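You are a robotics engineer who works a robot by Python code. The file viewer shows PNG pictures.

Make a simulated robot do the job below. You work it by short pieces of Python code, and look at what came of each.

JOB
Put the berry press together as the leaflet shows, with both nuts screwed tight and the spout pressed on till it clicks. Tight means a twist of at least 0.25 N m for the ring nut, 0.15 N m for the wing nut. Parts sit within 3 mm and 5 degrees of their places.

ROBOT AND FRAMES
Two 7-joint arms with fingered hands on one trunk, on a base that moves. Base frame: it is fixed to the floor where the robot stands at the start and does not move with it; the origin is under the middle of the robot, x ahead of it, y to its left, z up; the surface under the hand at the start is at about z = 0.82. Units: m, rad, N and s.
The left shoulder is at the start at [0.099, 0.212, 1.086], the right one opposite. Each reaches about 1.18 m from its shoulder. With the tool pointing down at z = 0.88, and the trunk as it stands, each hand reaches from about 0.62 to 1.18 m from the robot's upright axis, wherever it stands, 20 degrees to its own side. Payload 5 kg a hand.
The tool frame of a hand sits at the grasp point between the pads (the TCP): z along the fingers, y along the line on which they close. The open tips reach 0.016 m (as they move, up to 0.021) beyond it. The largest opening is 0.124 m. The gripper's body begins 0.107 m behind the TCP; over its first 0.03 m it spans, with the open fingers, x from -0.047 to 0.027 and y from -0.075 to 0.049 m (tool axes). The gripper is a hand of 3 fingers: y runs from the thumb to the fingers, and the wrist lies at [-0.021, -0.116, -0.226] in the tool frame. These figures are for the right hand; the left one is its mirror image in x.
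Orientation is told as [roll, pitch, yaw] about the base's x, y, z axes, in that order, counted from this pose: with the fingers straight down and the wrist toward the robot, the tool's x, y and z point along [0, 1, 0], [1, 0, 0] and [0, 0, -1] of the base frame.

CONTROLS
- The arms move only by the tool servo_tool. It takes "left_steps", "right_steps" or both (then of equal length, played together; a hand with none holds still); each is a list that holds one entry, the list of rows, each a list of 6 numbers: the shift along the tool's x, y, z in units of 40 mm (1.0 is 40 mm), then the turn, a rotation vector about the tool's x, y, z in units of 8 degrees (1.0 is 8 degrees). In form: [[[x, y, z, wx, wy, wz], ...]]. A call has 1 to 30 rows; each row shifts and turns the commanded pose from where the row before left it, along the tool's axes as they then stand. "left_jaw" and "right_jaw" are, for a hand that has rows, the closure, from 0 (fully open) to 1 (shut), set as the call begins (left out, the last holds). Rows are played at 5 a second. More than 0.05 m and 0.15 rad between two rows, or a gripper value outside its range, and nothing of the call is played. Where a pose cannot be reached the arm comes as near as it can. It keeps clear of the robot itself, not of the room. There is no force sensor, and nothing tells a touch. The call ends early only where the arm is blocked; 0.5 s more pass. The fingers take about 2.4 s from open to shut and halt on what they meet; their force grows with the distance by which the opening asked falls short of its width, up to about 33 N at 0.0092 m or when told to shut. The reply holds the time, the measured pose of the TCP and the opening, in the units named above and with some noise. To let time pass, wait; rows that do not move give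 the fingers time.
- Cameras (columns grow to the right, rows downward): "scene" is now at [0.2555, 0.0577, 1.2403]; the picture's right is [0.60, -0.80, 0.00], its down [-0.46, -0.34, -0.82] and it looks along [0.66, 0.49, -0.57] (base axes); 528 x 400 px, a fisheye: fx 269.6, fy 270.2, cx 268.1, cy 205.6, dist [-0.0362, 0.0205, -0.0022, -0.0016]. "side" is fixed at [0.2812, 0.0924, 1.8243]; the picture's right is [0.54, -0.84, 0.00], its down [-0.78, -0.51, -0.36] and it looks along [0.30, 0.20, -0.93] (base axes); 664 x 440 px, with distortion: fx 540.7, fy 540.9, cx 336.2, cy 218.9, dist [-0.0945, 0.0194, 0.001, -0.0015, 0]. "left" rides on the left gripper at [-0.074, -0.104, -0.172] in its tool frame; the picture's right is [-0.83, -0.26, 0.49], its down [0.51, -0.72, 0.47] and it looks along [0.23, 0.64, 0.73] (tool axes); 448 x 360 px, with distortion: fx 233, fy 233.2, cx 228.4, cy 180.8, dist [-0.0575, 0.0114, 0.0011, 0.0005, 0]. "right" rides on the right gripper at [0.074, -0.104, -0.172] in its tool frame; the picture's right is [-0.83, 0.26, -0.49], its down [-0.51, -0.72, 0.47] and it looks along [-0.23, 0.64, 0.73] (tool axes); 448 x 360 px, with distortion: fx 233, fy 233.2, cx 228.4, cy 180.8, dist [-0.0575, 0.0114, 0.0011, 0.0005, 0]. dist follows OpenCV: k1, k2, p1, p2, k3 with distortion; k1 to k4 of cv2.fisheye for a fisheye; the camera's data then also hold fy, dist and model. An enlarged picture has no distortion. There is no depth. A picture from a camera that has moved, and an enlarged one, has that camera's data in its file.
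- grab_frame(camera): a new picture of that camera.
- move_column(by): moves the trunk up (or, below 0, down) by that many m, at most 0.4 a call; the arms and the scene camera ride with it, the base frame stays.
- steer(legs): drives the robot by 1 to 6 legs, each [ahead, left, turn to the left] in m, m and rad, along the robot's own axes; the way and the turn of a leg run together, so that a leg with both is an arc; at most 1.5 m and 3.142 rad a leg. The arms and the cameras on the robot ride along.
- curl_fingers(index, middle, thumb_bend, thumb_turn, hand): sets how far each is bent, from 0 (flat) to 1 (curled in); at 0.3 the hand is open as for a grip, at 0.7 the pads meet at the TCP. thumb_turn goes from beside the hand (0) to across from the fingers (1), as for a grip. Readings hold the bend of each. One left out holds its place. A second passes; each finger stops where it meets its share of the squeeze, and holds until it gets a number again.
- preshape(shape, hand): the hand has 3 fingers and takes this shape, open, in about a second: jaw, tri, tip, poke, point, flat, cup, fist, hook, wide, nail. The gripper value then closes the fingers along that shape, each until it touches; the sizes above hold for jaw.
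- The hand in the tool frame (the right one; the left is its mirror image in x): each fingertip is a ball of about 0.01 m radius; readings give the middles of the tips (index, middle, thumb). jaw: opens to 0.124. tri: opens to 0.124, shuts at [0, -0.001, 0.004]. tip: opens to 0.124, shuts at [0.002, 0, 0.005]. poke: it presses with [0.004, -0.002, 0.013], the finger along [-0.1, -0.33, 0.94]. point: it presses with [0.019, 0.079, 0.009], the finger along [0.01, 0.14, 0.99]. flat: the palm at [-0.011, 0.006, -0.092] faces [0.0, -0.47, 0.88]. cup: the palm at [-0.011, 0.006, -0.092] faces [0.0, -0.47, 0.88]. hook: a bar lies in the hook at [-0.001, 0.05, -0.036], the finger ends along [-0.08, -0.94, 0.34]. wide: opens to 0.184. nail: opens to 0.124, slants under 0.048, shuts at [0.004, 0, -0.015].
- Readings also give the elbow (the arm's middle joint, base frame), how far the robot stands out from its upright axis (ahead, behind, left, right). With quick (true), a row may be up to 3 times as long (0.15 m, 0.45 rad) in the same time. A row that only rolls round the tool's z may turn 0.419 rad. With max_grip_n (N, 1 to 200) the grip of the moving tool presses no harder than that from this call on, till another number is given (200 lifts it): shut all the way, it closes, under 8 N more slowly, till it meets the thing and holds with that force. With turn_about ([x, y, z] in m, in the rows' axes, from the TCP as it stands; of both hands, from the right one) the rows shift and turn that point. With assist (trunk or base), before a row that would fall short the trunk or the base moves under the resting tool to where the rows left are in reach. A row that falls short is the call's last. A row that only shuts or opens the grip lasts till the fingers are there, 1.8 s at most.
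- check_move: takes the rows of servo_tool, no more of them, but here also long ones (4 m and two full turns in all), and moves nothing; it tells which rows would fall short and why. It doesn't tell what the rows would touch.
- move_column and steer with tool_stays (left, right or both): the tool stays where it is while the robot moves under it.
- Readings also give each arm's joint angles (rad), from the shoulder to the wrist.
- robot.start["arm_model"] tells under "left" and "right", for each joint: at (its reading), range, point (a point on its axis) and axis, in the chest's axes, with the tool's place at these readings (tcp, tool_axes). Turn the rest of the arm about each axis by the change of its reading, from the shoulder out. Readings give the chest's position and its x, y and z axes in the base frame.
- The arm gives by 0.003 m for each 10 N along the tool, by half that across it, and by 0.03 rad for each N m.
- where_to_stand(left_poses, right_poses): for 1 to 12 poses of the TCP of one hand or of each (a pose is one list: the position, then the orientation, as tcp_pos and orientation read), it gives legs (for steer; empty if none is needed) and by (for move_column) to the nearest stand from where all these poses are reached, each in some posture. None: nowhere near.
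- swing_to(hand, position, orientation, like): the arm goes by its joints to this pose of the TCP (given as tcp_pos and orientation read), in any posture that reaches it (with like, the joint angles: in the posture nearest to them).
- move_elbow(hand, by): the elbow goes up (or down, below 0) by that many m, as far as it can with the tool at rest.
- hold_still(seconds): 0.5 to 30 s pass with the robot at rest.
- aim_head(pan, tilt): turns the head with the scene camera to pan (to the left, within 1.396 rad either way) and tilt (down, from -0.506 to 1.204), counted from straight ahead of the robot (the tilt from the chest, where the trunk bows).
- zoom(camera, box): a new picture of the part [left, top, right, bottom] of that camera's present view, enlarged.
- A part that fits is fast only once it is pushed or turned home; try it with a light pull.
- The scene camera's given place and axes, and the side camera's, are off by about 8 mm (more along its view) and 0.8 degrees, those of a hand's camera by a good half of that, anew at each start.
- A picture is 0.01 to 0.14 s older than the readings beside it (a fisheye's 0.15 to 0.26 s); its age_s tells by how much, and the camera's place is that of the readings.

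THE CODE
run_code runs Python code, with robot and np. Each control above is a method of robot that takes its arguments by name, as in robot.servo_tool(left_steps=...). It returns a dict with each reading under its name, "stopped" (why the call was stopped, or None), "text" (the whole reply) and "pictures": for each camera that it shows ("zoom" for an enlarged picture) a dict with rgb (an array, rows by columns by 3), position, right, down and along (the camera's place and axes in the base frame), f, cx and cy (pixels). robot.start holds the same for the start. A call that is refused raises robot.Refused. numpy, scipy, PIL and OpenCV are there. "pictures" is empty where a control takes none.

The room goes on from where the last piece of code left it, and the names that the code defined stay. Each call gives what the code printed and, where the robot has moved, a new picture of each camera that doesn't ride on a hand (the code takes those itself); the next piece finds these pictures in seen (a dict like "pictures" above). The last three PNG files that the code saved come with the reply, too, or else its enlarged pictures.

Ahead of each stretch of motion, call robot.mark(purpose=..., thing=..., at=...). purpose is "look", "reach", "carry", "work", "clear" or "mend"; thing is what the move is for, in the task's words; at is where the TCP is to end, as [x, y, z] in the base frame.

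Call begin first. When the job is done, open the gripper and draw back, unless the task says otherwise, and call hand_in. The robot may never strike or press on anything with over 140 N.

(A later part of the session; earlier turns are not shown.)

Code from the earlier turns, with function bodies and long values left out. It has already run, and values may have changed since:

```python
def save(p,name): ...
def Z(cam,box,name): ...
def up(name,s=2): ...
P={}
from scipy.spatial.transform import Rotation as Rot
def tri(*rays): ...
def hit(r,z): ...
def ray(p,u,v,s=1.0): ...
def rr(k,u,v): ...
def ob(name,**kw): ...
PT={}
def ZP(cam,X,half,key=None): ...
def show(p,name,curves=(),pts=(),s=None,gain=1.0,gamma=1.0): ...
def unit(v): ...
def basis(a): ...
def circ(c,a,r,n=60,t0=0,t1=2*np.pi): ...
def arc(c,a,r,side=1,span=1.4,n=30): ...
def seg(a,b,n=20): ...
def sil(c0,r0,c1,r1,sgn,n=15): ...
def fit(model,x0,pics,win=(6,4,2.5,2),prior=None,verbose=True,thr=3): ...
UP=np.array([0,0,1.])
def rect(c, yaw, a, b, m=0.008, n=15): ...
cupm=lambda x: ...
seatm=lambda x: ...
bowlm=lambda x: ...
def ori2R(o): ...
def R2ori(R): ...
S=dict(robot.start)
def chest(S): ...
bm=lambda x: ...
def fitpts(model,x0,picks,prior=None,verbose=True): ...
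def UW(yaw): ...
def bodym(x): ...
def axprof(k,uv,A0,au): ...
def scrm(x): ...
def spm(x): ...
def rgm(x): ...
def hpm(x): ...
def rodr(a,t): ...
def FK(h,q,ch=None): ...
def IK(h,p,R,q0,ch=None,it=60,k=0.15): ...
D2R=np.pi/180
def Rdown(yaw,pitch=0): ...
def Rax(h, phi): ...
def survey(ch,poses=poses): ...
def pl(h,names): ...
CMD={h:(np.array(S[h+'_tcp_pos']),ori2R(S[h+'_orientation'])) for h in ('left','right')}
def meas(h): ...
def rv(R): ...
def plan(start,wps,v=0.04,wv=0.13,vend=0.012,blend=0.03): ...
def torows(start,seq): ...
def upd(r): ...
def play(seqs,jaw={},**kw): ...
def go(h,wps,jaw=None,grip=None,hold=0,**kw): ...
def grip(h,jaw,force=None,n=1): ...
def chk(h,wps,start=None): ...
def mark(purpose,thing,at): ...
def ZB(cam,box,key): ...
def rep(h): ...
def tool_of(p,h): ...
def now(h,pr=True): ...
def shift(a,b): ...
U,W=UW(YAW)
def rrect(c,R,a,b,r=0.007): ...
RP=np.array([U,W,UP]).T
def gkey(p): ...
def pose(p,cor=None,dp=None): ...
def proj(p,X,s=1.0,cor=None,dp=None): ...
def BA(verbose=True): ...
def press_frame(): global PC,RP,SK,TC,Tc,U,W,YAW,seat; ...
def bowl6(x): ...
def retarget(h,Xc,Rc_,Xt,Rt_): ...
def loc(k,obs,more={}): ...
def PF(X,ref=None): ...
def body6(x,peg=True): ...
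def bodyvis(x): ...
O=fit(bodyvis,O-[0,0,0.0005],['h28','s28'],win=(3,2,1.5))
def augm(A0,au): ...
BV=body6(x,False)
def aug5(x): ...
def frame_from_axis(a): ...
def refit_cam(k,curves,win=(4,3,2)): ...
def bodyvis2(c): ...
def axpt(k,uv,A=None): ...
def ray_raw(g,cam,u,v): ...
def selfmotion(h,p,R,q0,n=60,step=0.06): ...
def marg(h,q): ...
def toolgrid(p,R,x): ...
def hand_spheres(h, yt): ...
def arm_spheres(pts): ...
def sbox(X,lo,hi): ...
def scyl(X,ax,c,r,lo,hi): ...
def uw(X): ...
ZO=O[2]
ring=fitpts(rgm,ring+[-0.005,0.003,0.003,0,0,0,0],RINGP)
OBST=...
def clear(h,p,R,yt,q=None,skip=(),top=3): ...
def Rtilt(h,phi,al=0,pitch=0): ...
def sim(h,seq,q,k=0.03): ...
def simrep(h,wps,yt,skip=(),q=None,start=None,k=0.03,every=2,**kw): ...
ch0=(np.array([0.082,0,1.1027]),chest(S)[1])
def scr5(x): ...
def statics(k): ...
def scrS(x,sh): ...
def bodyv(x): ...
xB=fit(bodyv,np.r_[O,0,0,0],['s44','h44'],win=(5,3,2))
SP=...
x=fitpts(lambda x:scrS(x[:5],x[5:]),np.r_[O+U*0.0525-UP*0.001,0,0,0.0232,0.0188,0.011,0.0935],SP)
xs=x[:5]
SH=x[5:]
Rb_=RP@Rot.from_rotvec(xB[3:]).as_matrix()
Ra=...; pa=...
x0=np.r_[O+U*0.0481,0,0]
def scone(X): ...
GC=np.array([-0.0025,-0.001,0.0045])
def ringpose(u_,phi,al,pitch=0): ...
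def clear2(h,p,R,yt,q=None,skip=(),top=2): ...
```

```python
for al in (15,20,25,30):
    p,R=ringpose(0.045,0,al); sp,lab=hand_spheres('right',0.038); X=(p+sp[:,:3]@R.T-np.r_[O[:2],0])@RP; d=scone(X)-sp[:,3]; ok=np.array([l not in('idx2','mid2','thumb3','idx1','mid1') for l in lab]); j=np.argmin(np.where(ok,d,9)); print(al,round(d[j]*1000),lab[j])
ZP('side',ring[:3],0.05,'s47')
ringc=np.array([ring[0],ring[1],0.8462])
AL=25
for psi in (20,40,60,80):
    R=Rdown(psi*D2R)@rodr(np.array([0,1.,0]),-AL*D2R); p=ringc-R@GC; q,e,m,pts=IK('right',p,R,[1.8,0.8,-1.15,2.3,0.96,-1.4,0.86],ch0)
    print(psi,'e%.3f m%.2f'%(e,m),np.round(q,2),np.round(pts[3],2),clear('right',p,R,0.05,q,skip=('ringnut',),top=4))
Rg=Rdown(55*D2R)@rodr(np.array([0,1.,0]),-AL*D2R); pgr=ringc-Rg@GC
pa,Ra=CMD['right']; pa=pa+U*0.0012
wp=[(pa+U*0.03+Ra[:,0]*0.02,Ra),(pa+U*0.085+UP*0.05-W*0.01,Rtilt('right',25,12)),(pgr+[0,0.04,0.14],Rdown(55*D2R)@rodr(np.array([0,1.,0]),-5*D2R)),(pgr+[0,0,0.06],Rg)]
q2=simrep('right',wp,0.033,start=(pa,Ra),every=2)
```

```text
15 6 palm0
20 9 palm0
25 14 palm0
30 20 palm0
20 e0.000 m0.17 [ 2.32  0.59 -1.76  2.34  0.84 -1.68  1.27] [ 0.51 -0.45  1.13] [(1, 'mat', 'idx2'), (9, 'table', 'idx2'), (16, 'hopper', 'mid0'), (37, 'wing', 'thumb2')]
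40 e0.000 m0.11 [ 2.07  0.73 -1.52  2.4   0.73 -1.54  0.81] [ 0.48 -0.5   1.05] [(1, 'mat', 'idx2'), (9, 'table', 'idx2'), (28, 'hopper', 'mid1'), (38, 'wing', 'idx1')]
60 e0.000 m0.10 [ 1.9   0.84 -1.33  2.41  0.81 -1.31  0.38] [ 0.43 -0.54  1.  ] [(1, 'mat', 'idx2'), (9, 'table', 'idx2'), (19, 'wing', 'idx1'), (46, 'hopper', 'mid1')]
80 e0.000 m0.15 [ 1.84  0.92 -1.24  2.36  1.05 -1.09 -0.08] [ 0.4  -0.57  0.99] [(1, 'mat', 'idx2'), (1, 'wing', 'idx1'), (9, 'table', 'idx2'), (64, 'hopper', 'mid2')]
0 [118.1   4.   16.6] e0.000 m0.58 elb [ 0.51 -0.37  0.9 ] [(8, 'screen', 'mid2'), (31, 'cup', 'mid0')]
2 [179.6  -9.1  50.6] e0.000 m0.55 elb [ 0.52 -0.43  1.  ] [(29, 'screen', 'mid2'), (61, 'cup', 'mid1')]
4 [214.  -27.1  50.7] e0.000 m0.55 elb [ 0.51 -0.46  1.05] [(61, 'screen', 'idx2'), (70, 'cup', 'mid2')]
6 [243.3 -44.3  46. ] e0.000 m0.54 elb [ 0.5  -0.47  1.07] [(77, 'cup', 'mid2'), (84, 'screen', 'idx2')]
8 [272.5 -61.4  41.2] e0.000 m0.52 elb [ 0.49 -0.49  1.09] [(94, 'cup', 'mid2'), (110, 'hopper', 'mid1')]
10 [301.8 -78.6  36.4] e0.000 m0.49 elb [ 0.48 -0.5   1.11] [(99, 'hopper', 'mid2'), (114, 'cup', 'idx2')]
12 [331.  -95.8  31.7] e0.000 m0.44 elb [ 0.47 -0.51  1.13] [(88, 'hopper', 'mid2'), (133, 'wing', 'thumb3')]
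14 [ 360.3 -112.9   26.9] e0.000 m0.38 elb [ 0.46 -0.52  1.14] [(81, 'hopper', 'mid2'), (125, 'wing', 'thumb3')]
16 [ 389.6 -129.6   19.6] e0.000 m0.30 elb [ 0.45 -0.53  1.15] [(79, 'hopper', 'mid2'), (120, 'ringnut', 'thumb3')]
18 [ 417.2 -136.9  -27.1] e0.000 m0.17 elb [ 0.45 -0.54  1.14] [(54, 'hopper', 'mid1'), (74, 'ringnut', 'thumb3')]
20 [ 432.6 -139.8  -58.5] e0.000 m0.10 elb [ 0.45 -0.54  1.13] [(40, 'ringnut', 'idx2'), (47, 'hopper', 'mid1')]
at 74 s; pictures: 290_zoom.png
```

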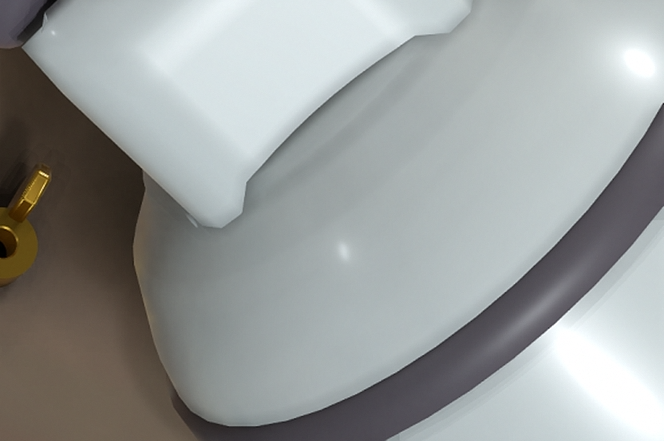

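```python
AL=18; Ry=lambda a:rodr(np.array([0,1.,0]),a*D2R); Rxx=lambda a:rodr(np.array([1.,0,0]),a*D2R)
Rg=Rdown(40*D2R)@Ry(-AL); ringc=np.array([ring[0],ring[1],0.8458]); pgr=ringc-Rg@GC
wp=[(pa+U*0.03+Ra[:,0]*0.02,Ra),(pa+U*0.085+UP*0.05-W*0.01,Rtilt('right',25,12)),(pgr+[0,0.03,0.13],Rdown(40*D2R)@Ry(-8)),(pgr+[0,0,0.055],Rg)]
chk('right',wp+[(pgr,Rg)])
mark('clear','screen',wp[1][0])
go('right',[(pa,Ra)],v=0.002)
grip('right',0.62)
go('right',wp[:2],v=0.025,vend=0.025,blend=0.015)
mark('reach','ring nut',pgr)
go('right',wp[2:],jaw=0.33,hold=2)
```

```text
every row is in reach
right fingertips at the last pose, as now bent (base frame): [[0.615, -0.029, 0.843], [0.631, -0.046, 0.851], [0.592, -0.059, 0.847]]
right t 74.7 tcp [0.6802 0.307  0.9752] err mm [0.3 0.7 2.1] rot deg [-0.05  0.02  0.13] w 0.0205 q [1.7, 0.363, -1.208, 1.929, 0.681, -0.621, 2.36] elbow [0.5077, -0.3506, 0.8831] chest [0.0813, -0.0001, 1.1018] [-0.0034, -0.0049, 0.0] stopped None
right t 76.2 tcp [0.6808 0.3082 0.9736] err mm [0.9 1.9 0.5] rot deg [-0.05  0.02 -0.04] w 0.0484 q [1.7, 0.361, -1.208, 1.927, 0.681, -0.621, 2.358] elbow [0.5059, -0.3491, 0.8813] chest [0.0814, 0.0002, 1.1018] [-0.0034, -0.0049, 0.0] stopped None
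tips [[0.0087, 0.0328, 0.0043], [-0.0164, 0.0344, 0.0035], [0.0001, -0.0338, 0.0032]] [0.55, 0.55, 0.55, 1.0]
right t 77.7 tcp [0.6847 0.224  1.0241] err mm [-1.3  3.   1. ] rot deg [ 0.22  0.14 -0.22] w 0.0486 q [1.997, 0.557, -1.318, 1.969, 1.201, -0.635, 2.105] elbow [0.5175, -0.4351, 1.0146] chest [0.0833, -0.0004, 1.1001] [-0.0034, -0.0049, 0.0] stopped None
right t 81.6 tcp [ 0.6062 -0.0452  0.9045] err mm [-0.2  1.   0.2] rot deg [0.09 0.08 0.16] w 0.079 q [2.375, 0.785, -1.674, 2.379, 0.981, -1.319, 0.895] elbow [0.4562, -0.5259, 1.1563] chest [0.0805, 0.0007, 1.105] [-0.0034, -0.0049, 0.0] stopped None
at 82 s; pictures: scene, side
```

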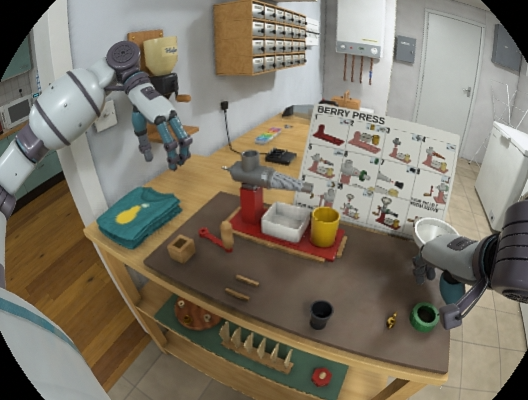

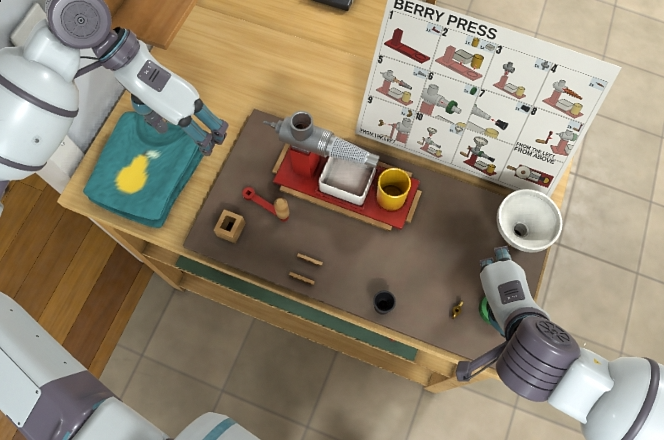

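```python
now('right'); ZP('side',O+U*0.08,0.06,'s48'); ZP('scene',O+U*0.07,0.09,'h48'); ZB('right',[100,130,340,323],'r48'); refit_cam('h48',statics(0)[5:])
show('s48','a.png',scrS(x0,SH)+BV[:1],gamma=0.9); show('h48','b.png',scrS(x0,SH)+BV[:1],gamma=0.9); show('r48','c.png',rgm(ring),gamma=0.8)
```

```text
now right [ 0.6056 -0.0456  0.9044] err mm [-0.8  0.6  0.1] rot deg [ 0.2  -0.    0.16]
cam h48 [ 0.5 -0.   0.1  0.   0.  -0.1]
at 82 s; pictures: a.png, b.png, c.png
```

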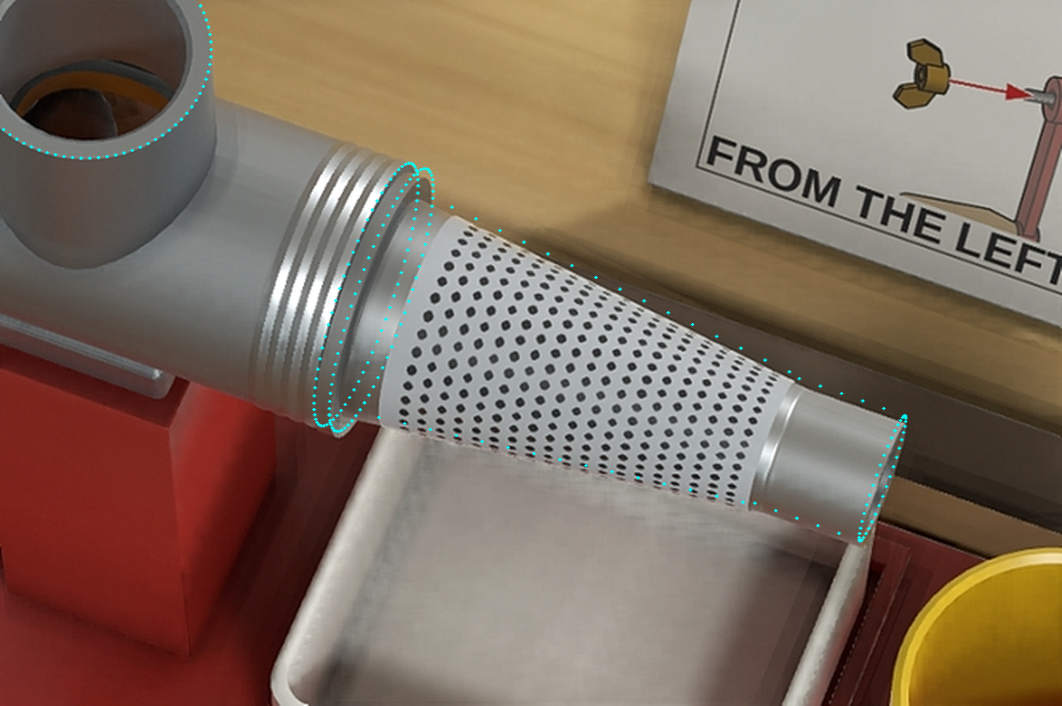

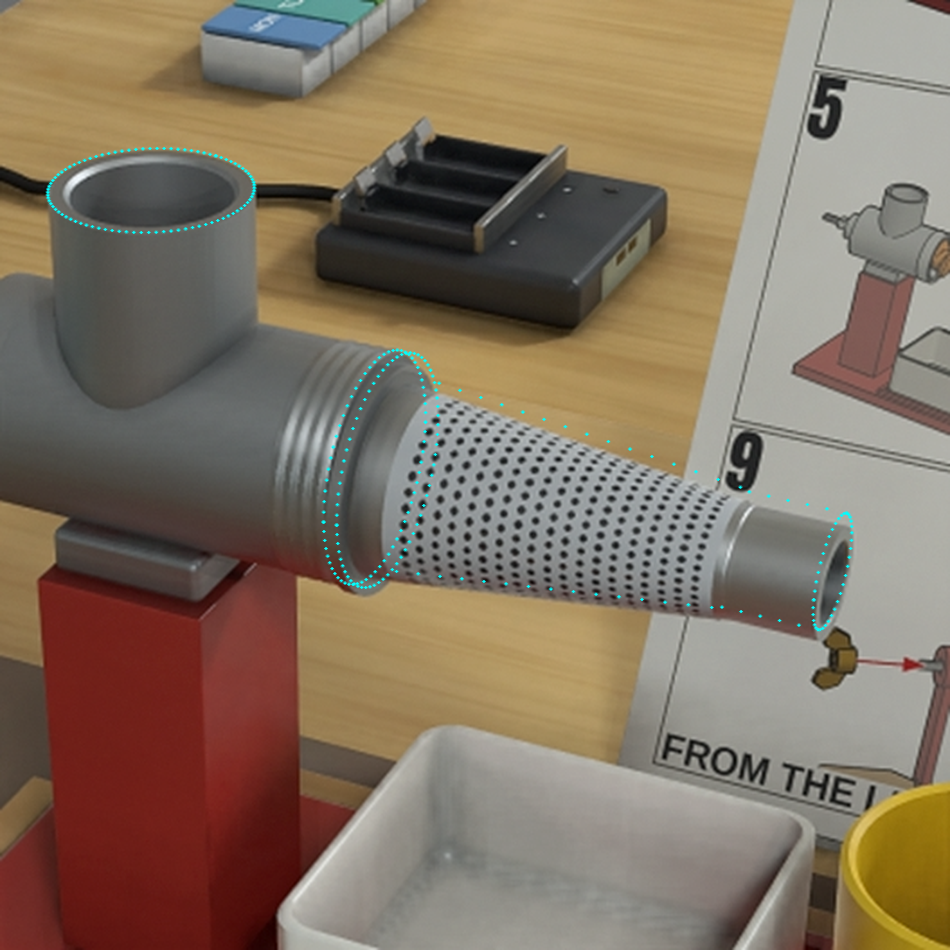

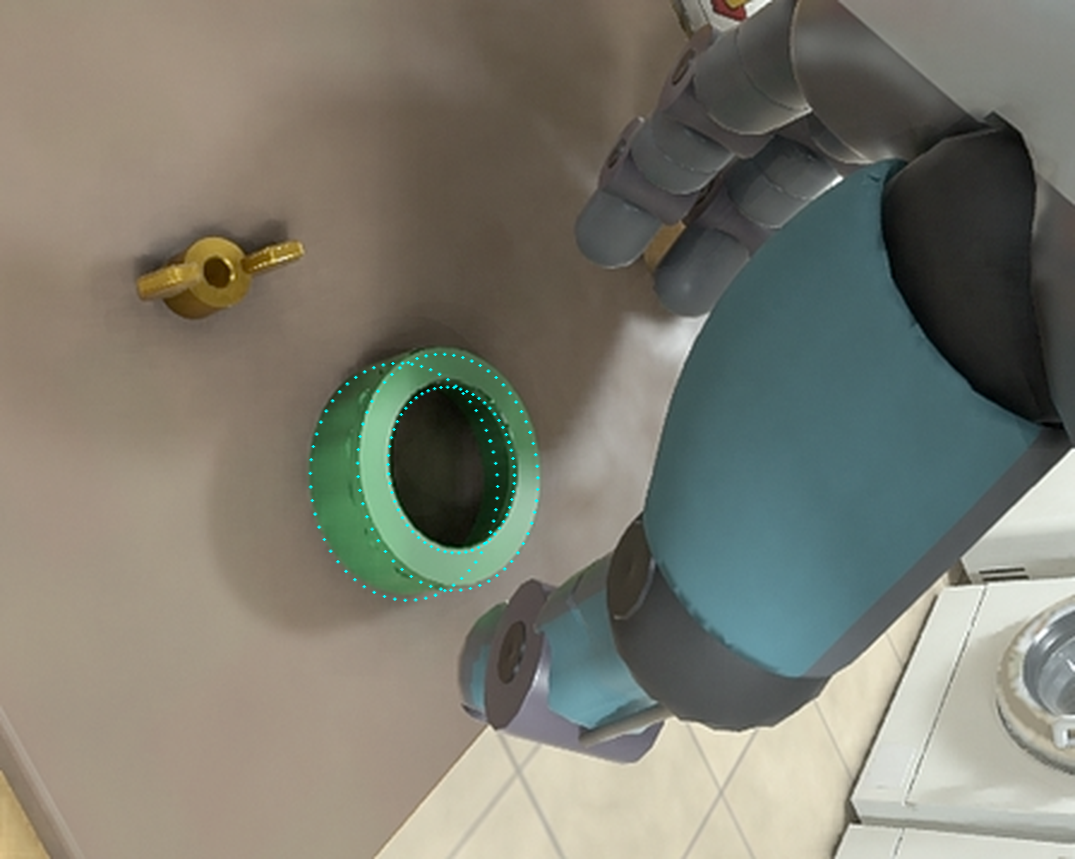

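```python
ch0=(np.array([0.081,0,1.104]),chest(S)[1])
go('right',[(pgr,Rg)],v=0.02,vend=0.005)
grip('right',1.0,22)
ZB('right',[100,130,340,323],'r49'); show('r49','a.png',rgm(ring),gamma=0.8); ZP('scene',ring[:3],0.06,'h49'); show('h49','b.png',rgm(ring),gamma=0.7)
p0_,R0_=ringpose(0.168,-15,AL)
wp=[(pgr+[0,0,0.05],Rg),(O+U*0.30-W*0.10+UP*0.02,Rtilt('right',10,50)),(p0_+U*0.02+UP*0.006,R0_),(p0_,R0_),ringpose(0.06,-15,AL),ringpose(0.058,70,AL)]
q2=simrep('right',wp,0.038,skip=('ringnut',),every=3)
```

```text
right t 82.9 tcp [ 0.6074 -0.0446  0.8531] err mm [1.  1.6 3.8] rot deg [ 0.61 -0.53  0.34] w 0.0803 q [2.304, 0.784, -1.717, 2.386, 0.855, -1.299, 0.93] elbow [0.4623, -0.5211, 1.12] chest [0.0795, 0.0003, 1.0989] [-0.0035, -0.0049, 0.0] stopped None
right t 84.5 tcp [ 0.6077 -0.0448  0.8528] err mm [1.3 1.4 3.5] rot deg [ 0.72 -0.66  0.28] w 0.0615 q [2.302, 0.784, -1.716, 2.386, 0.85, -1.299, 0.934] elbow [0.463, -0.5236, 1.1176] chest [0.0831, 0.0002, 1.0987] [-0.0034, -0.0049, 0.0] stopped None
tips [[0.0076, 0.0473, 0.0039], [-0.0145, 0.0366, 0.0051], [0.0002, -0.0411, 0.0021]] [0.46, 0.53, 0.5, 1.0]
0 [ 432.5 -138.6  -96.1] e0.000 m0.13 elb [ 0.46 -0.52  1.13] [(24, 'mat', 'idx2'), (31, 'hopper', 'mid0')]
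3 [ 395.7 -127.9  -43.8] e0.000 m0.22 elb [ 0.46 -0.52  1.14] [(29, 'hopper', 'mid1'), (57, 'wing', 'thumb3')]
6 [ 352.  -115.1  -14.7] e0.000 m0.29 elb [ 0.47 -0.52  1.12] [(44, 'hopper', 'mid1'), (86, 'wing', 'thumb3')]
9 [ 308.2 -102.2   14.3] e0.000 m0.33 elb [ 0.47 -0.51  1.09] [(69, 'hopper', 'mid1'), (113, 'cup', 'idx2')]
12 [248.7 -52.7  15.2] e0.000 m0.38 elb [ 0.48 -0.49  1.02] [(62, 'cup', 'mid2'), (87, 'screen', 'idx2')]
15 [178.   -1.2   6.8] e0.000 m0.52 elb [ 0.48 -0.42  0.89] [(30, 'screen', 'thumb3'), (41, 'cup', 'thumb3')]
18 [64.7  0.2  3.7] e0.000 m0.61 elb [ 0.51 -0.31  0.86] [(7, 'barrel', 'thumb3'), (7, 'screen', 'thumb3')]
21 [62.9  1.2  2.8] e0.000 m0.65 elb [ 0.53 -0.31  0.91] [(6, 'barrel', 'thumb3'), (7, 'screen', 'thumb3')]
24 [62.4  2.2  1.9] e0.000 m0.64 elb [ 0.54 -0.29  0.94] [(5, 'barrel', 'thumb3'), (7, 'screen', 'thumb3')]
27 [61.9  3.2  1. ] e0.000 m0.59 elb [ 0.55 -0.27  0.95] [(5, 'barrel', 'thumb3'), (6, 'screen', 'thumb3')]
30 [61.5  3.9  0.3] e0.000 m0.56 elb [ 0.55 -0.25  0.95] [(5, 'barrel', 'thumb3'), (6, 'screen', 'thumb3')]
at 85 s; pictures: scene, side, a.png, b.png
```

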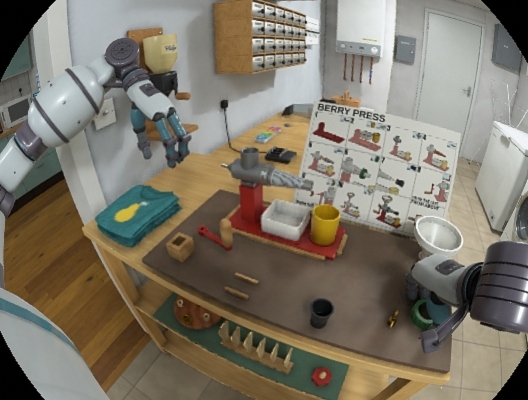

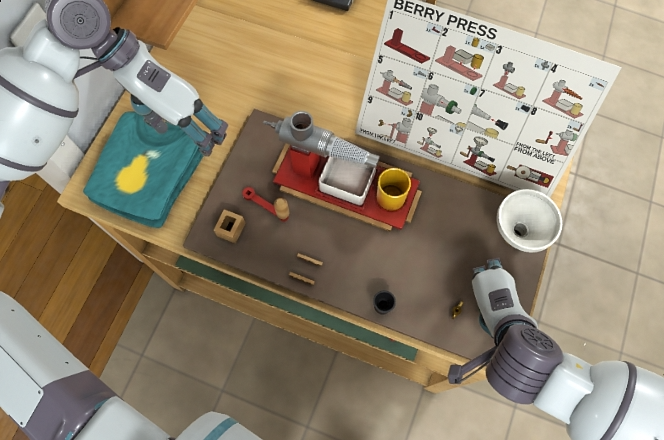

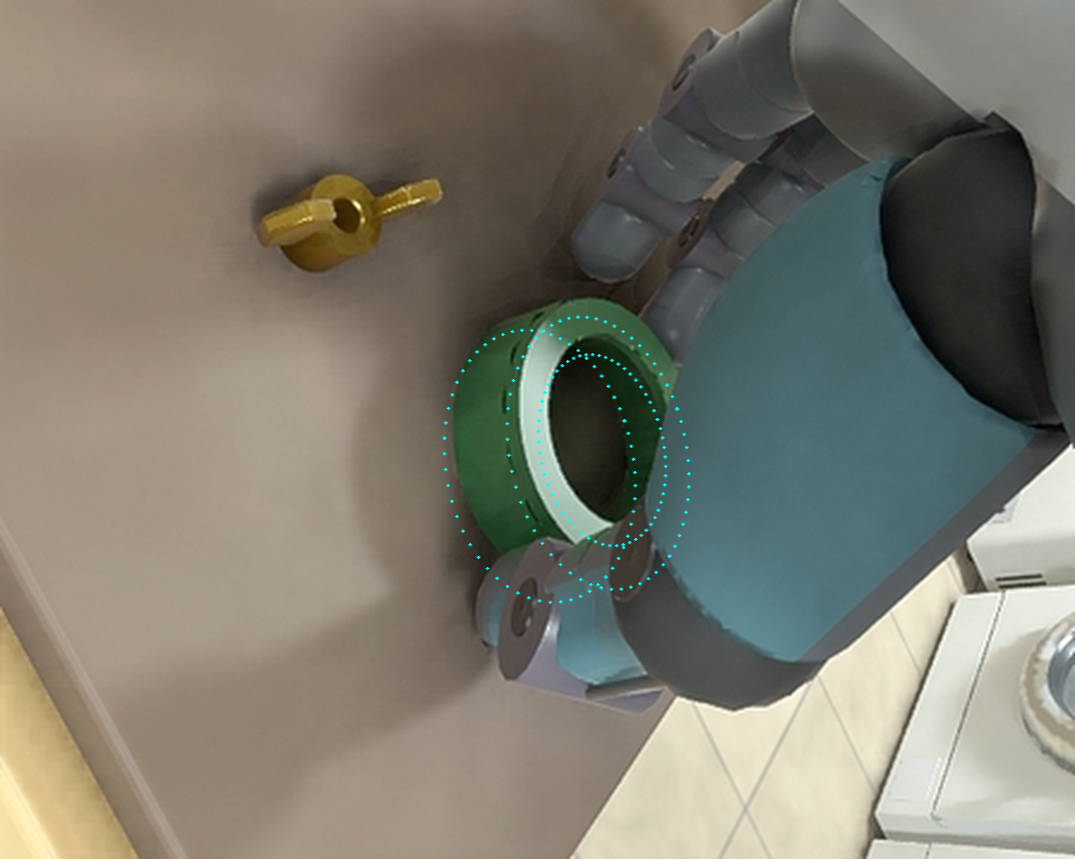

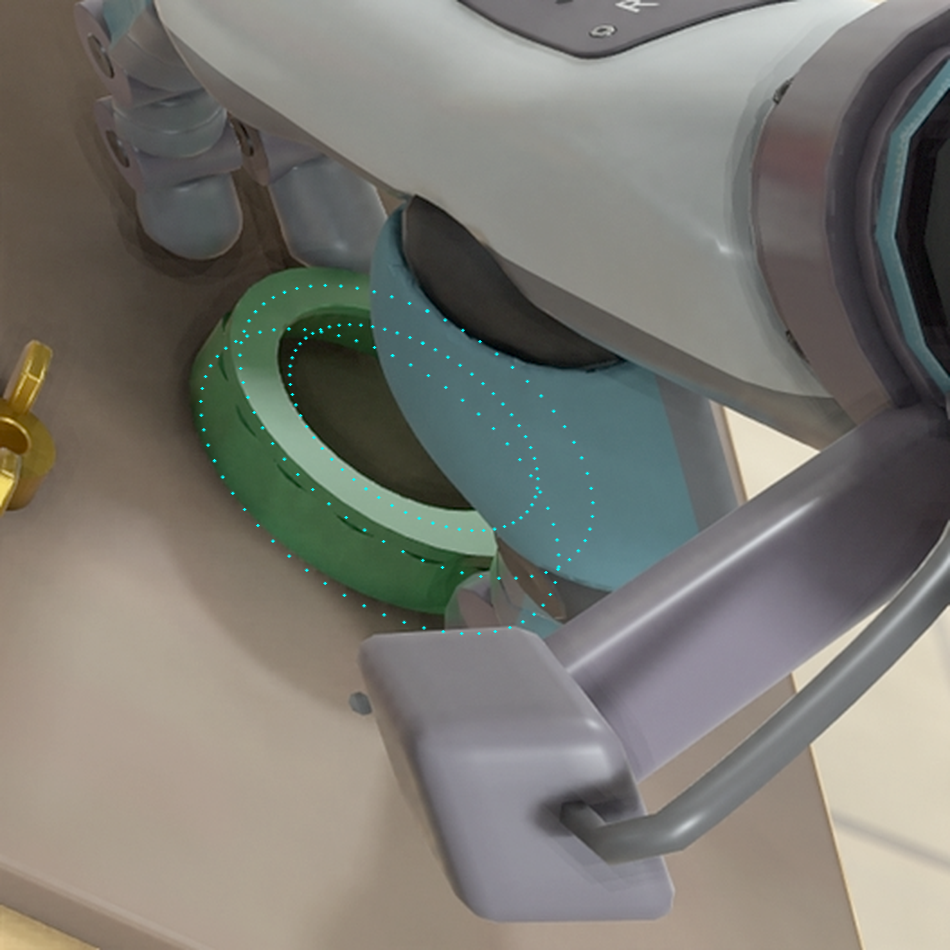

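```python
def ring5(x):
    a=unit(UP+np.array([x[3],x[4],0])); c=x[:3]
    return [circ(c,a,0.0285,80),circ(c,a,0.0201,80),circ(c-a*0.0174,a,0.0298,80)]
xr=fitpts(ring5,[ring[0]+0.003,ring[1]+0.002,0.851,0,0],{'r49':[(585,298),(521,400),(545,320),(550,510),(665,350),(549,410),(590,334),(580,495),(640,355),(454,430),(480,525),(490,335)],
  'h49':[(310,266),(232,335),(290,450),(400,535),(278,350),(340,311),(350,462),(470,511),(191,380),(280,535),(420,612)]})
pt,Rt=now('right'); print('ring top',xr[:3],'tips',[pt+Rt@np.array(t) for t in S['right_fingertips']])
show('r49','a.png',ring5(xr)+[circ(pt+Rt@np.array(t),pt+Rt@np.array(t)-pose(P['r49'])[0],0.01) for t in S['right_fingertips']],gamma=0.8)
```

```text
fitpts [ 0.6048 -0.0465  0.8577  0.0342  0.0194] res [-0.9 -1.2 -1.3 -1.9 -0.7  1.9  2.2 -2.6  0.7 -1.4 -2.3 -5.2  2.8 -0.8 -1.8  4.3  3.5 -4.2  1.1  1.7  2.6 -0.4  1.6]
now right [ 0.609  -0.0455  0.8547] err mm [2.7 0.7 5.4] rot deg [ 0.91 -0.8   0.22]
ring top [ 0.6048 -0.0465  0.8577] tips [array([ 0.6413, -0.0103,  0.8497]), array([ 0.6469, -0.0336,  0.8551]), array([ 0.578 , -0.0724,  0.8518])]
at 85 s; pictures: a.png
```

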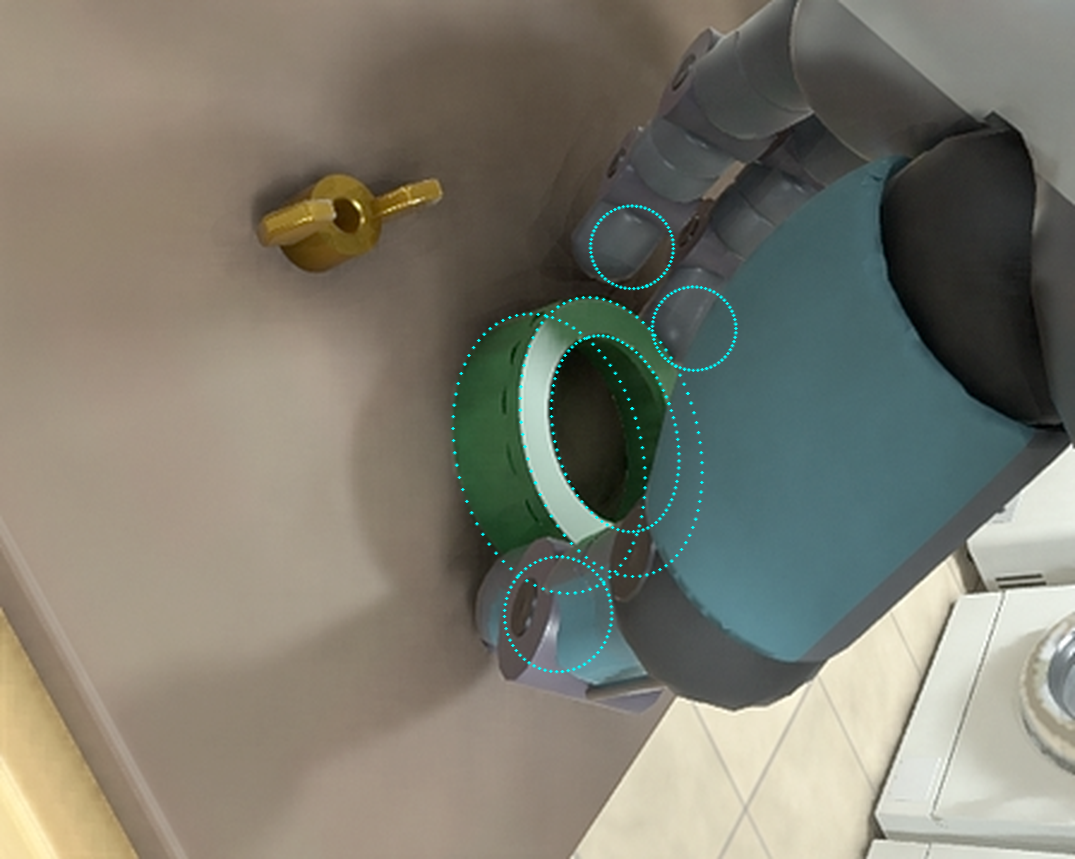

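```python
print(proj(P['r49'],PT['wing'],2.4),proj(P['r48'],PT['wing'],2.4),proj(P['h49'],PT['wing'],1.8))
print('wing from r48,r49,r7',tri(rr('r48',217,271),rr('r49',348,216),rr('r7',128,625)),PT['wing'])
ZP('scene',ring[:3]+[0,0.03,0],0.09,'h50'); show('h50','a.png',pts=[PT['wing']],gamma=0.8)
ZP('side',ring[:3]+[0,0.03,0],0.07,'s50'); show('s50','b.png',rgm(ring),pts=[PT['wing']],gamma=0.8)
ZB('right',[170,150,270,230],'r50'); show('r50','c.png',gamma=0.7)
print(S['right_bend'],S['chest position'],P['h50']['position'])
```

```text
[342.5919 220.1496] [216.3447 277.2707] [  8.0433 435.655 ]
wing from r48,r49,r7 (array([0.5657, 0.0105, 0.8447]), [0.0007, 0.0003, 0.0005]) [0.5657 0.01   0.8432]
[0.46, 0.53, 0.5, 1.0] [0.0831, 0.0002, 1.0987] [0.2547 0.0577 1.2406]
at 85 s; pictures: a.png, b.png, c.png
```

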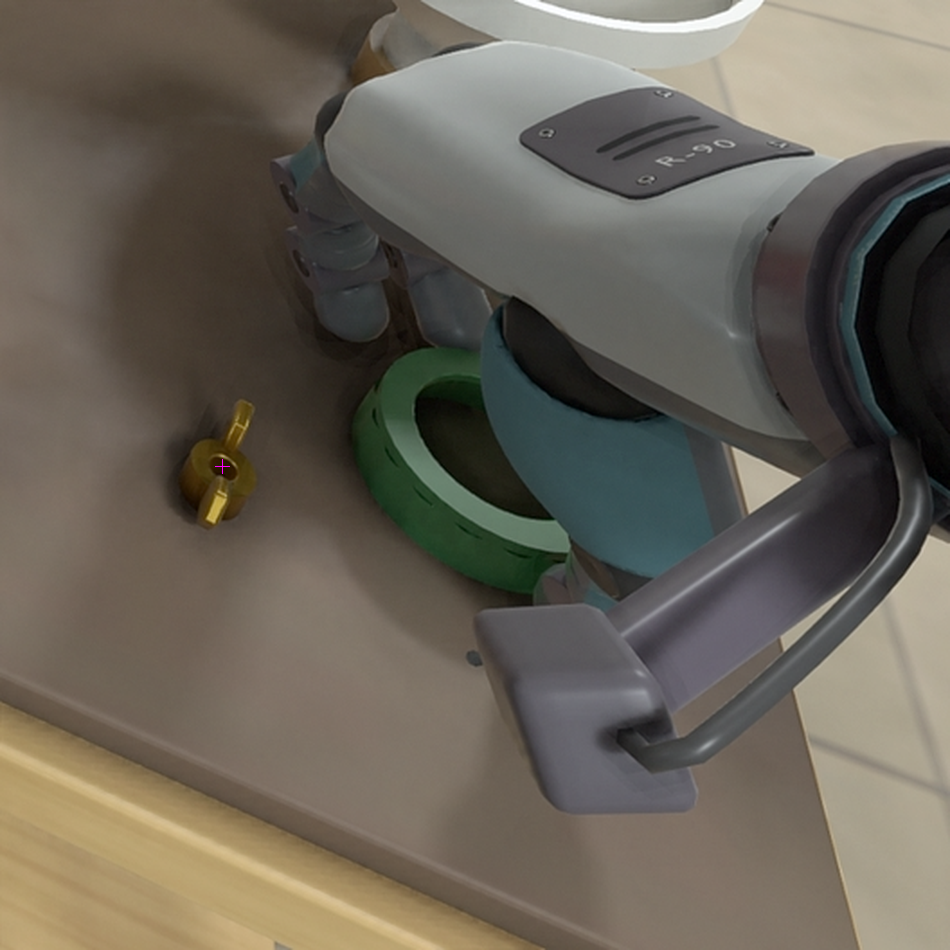

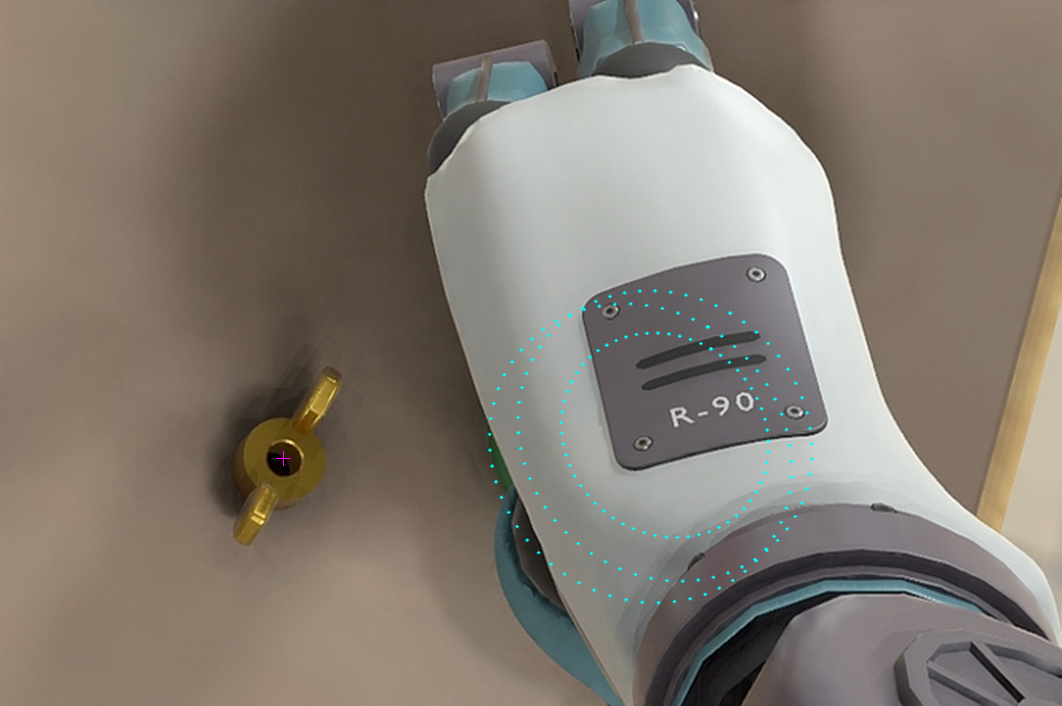

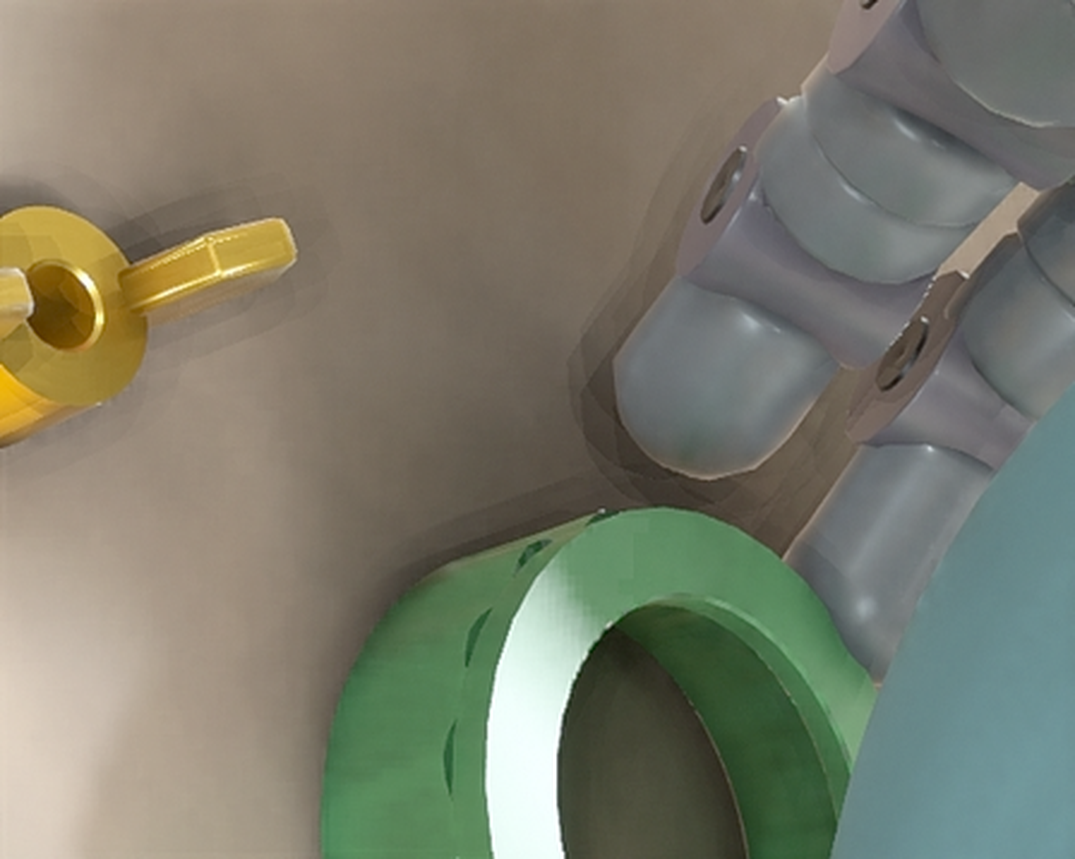

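```python
mark('carry','ring nut',ringpose(0.058,-15,AL)[0])
go('right',[(pgr+[0,0,0.016],Rg)],v=0.004,vend=0.004,jaw=1.0,grip=22,hold=4)
print(S['right_fingertips'],S['right_bend'])
pt,Rt=now('right'); ZB('right',[100,130,340,323],'r51'); show('r51','a.png',gamma=0.8); ZP('scene',ring[:3]+[0,0,0.015],0.06,'h51'); show('h51','b.png',gamma=0.7)
```

```text
right t 87.5 tcp [ 0.6069 -0.0455  0.8645] err mm [ 0.5  0.7 -0.8] rot deg [0.05 0.04 0.05] w 0.0499 q [2.323, 0.782, -1.698, 2.384, 0.901, -1.316, 0.916] elbow [0.4618, -0.5235, 1.128] chest [0.0835, -0.0, 1.0986] [-0.0034, -0.0049, 0.0] stopped None
[[0.0092, 0.0382, 0.0046], [-0.0157, 0.0351, 0.0045], [0.0012, -0.0342, 0.0028]] [0.53, 0.54, 0.54, 1.0]
now right [ 0.6059 -0.0466  0.8655] err mm [-0.5 -0.4  0.2] rot deg [ 0.23 -0.    0.22]
at 87 s; pictures: scene, side, a.png, b.png
```

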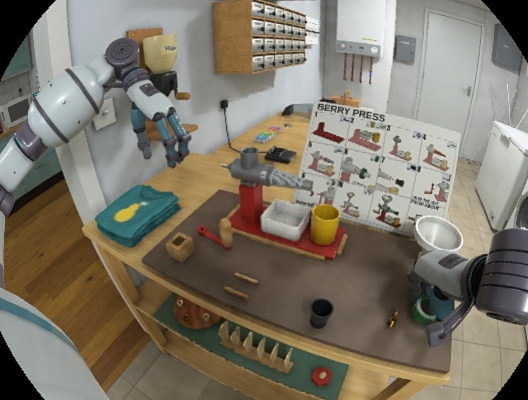

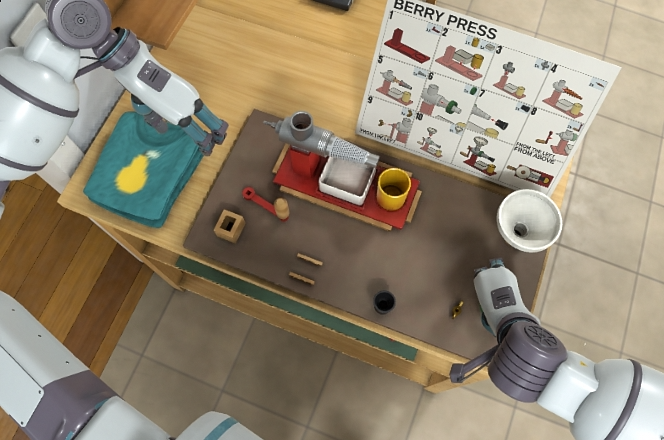

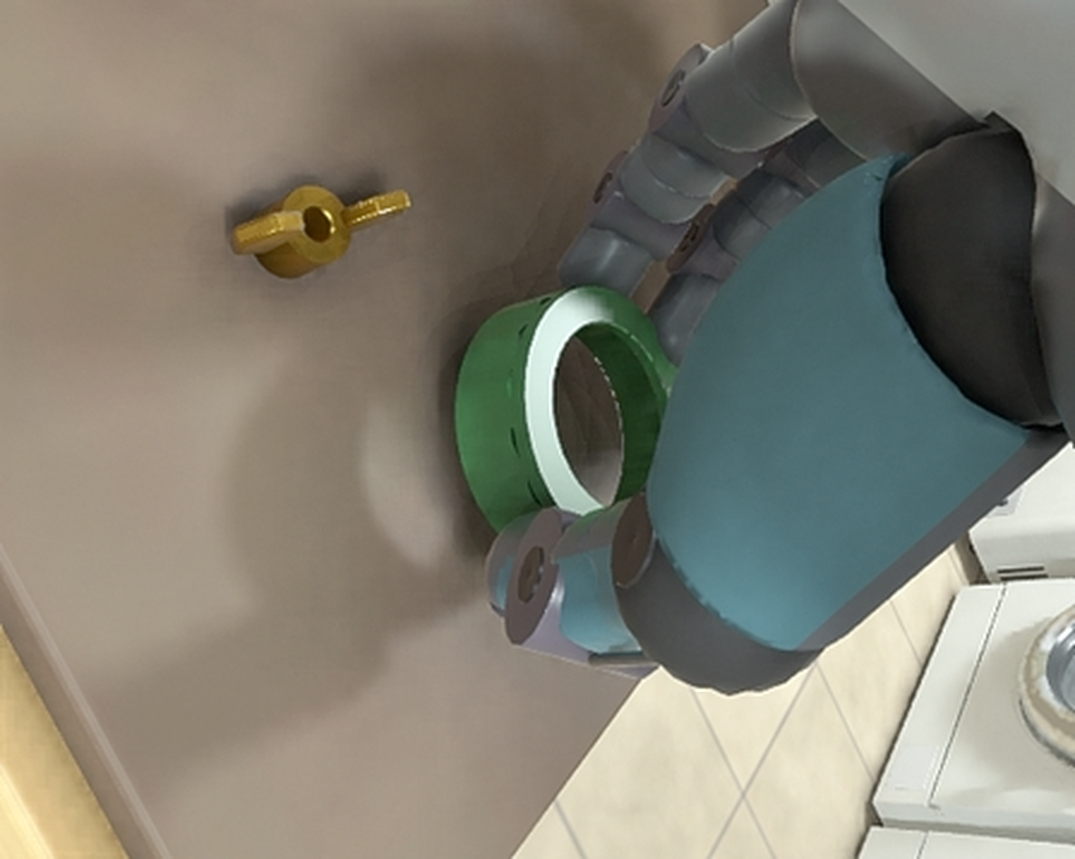

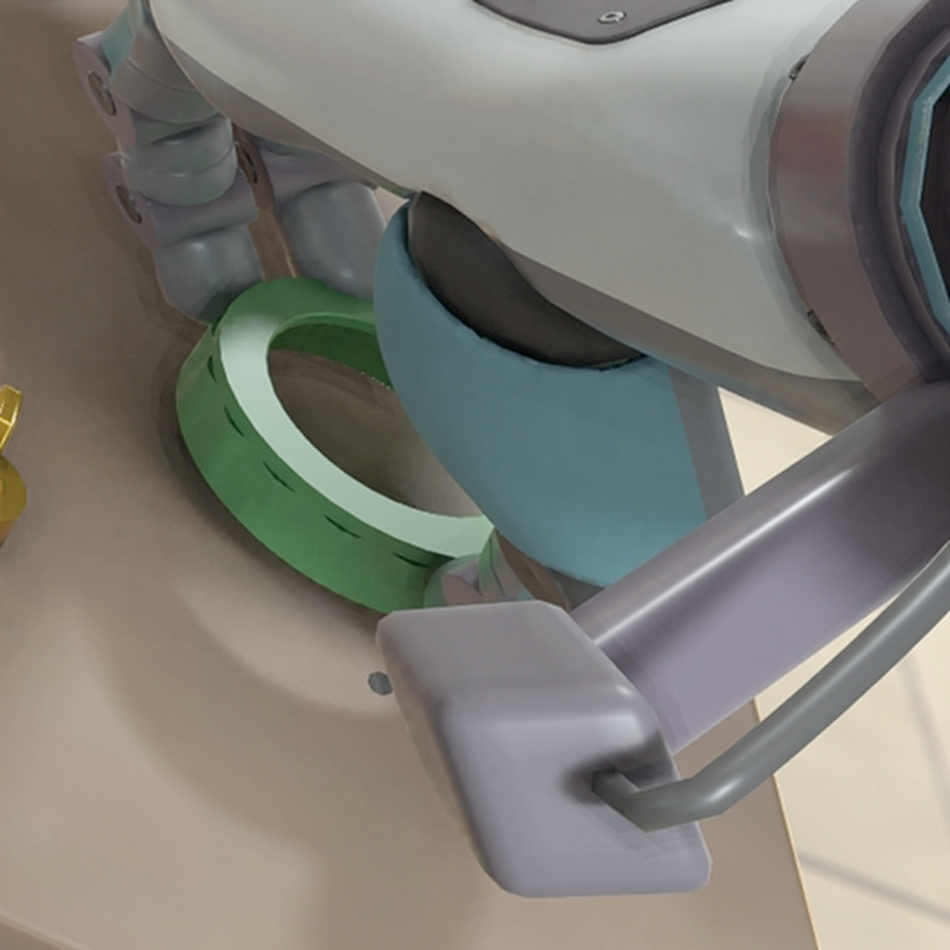

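```python
xr=fitpts(ring5,[ring[0],ring[1]+0.002,0.868,0,0],{'r51':[(590,286),(524,390),(545,312),(550,500),(660,335),(553,400),(595,321),(578,480),(645,350),(456,410),(480,505),(490,320)],
  'h51':[(290,276),(215,345),(275,460),(400,545),(268,355),(330,312),(340,468),(460,517),(177,400),(270,540),(390,611)]})
pt,Rt=CMD['right']; ax=unit(UP+np.array([xr[3],xr[4],0])); rc_t=Rt.T@(xr[:3]-pt); ra_t=Rt.T@ax; print('top centre in tool',rc_t,'axis in tool',ra_t,np.degrees(np.arcsin(ra_t[:2])))
def align(a,b):
    v=np.cross(a,b); s=np.linalg.norm(v); return Rot.from_rotvec(v/(s+1e-12)*np.arctan2(s,a@b)).as_matrix()
def heldpose(c_t,a_t,X,A,Rnom):
    R=align(Rnom@a_t,A)@Rnom; return np.asarray(X)-R@c_t,R
p0_,R0_=heldpose(rc_t,ra_t,O+U*0.178-UP*0.001,U,Rtilt('right',-12,AL))
wp=[(pgr+[0,0,0.06],Rg),(O+U*0.30-W*0.10+UP*0.025,Rtilt('right',10,50)),(p0_+U*0.025+UP*0.008-W*0.005,R0_),(p0_,R0_)]
q2=simrep('right',wp+[(p0_-U*0.11,R0_)],0.036,skip=('ringnut',),every=3)
go('right',wp,vend=0.006,blend=0.025,hold=3)
```

```text
fitpts [ 0.6078 -0.0468  0.8665  0.0277  0.0239] res [-0.9 -6.7 -6.  -0.2 -1.1 -5.   1.  -2.1  1.2 -2.8 -2.5 -3.6  1.6 -5.2  5.6  6.   4.7  2.3  2.4  3.   6.9 -0.4  2. ]
top centre in tool [-0.0016  0.0008 -0.0007] axis in tool [-0.3083  0.0365 -0.9506] [-17.9559   2.0942]
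0 [ 432.5 -138.6  -80.5] e0.000 m0.13 elb [ 0.46 -0.52  1.14] [(32, 'hopper', 'mid1'), (40, 'mat', 'idx2')]
3 [ 394.1 -127.4  -34.2] e0.000 m0.22 elb [ 0.46 -0.52  1.14] [(33, 'hopper', 'mid1'), (66, 'wing', 'thumb3')]
6 [ 351.  -114.9   -7.1] e0.000 m0.29 elb [ 0.47 -0.52  1.12] [(49, 'hopper', 'mid1'), (93, 'wing', 'thumb3')]
9 [ 307.6 -102.    19.9] e0.000 m0.33 elb [ 0.47 -0.51  1.1 ] [(73, 'hopper', 'mid1'), (117, 'cup', 'idx2')]
12 [252.4 -54.4  16.8] e0.000 m0.36 elb [ 0.48 -0.5   1.02] [(66, 'cup', 'mid2'), (91, 'hopper', 'mid0')]
15 [184.   -3.6   3.6] e0.000 m0.50 elb [ 0.48 -0.42  0.89] [(33, 'screen', 'idx2'), (40, 'cup', 'thumb3')]
18 [83.3 -1.   0.1] e0.000 m0.58 elb [ 0.5  -0.33  0.85] [(8, 'screen', 'thumb3'), (21, 'barrel', 'thumb3')]
19 [66.8 -1.   0.1] e0.000 m0.60 elb [ 0.5  -0.31  0.85] [(6, 'screen', 'thumb3'), (7, 'barrel', 'thumb3')]
right t 91.7 tcp [0.6947 0.2313 0.9668] err mm [ 1.2  0.4 -1.1] rot deg [0.09 0.15 0.34] w 0.049 q [1.689, 0.513, -1.192, 2.005, 0.482, -0.501, 1.916] elbow [0.4818, -0.4189, 0.8828] chest [0.0824, 0.0003, 1.0975] [-0.0034, -0.0049, 0.0] stopped None
at 92 s; pictures: scene, side
```

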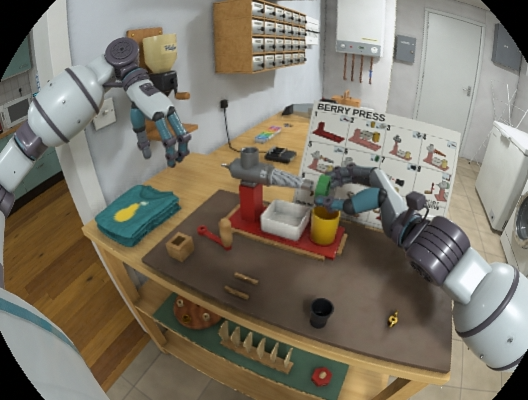

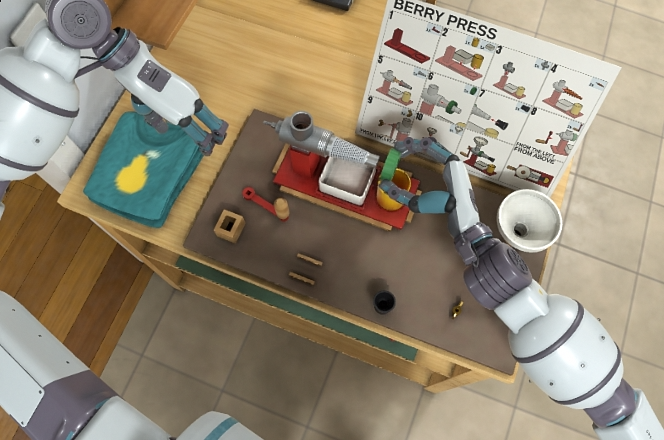

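```python
now('right'); print(clear('right',*CMD['right'],0.036,S['right_joint angles'],skip=('ringnut',),top=4))
def rg5(x):
    a=unit(U+W*x[3]+UP*x[4]); c=x[:3]
    return [circ(c,a,0.0285,80),circ(c,a,0.0201,80),circ(c-a*0.0174,a,0.0298,80)]
ZP('side',O+U*0.15,0.06,'s52'); ZP('scene',O+U*0.11,0.11,'h52'); ZB('right',[100,130,340,323],'r52'); refit_cam('h52',statics(0)[5:])
x0=np.r_[O+U*0.178-UP*0.001,0,0]
show('s52','a.png',rg5(x0)); show('h52','b.png',rg5(x0)+BV[:1]); show('r52','c.png',rg5(x0))
```

```text
now right [0.6947 0.2321 0.9691] err mm [1.2 1.2 1.3] rot deg [0.05 0.24 0.21]
[(27, 'screen', 'thumb3'), (36, 'cup', 'thumb3'), (57, 'hopper', 'wrist0'), (61, 'mat', 'fore0.16')]
cam h52 [ 0.1  0.1  0.1 -0.   0.  -0.1]
at 92 s; pictures: a.png, b.png, c.png
```

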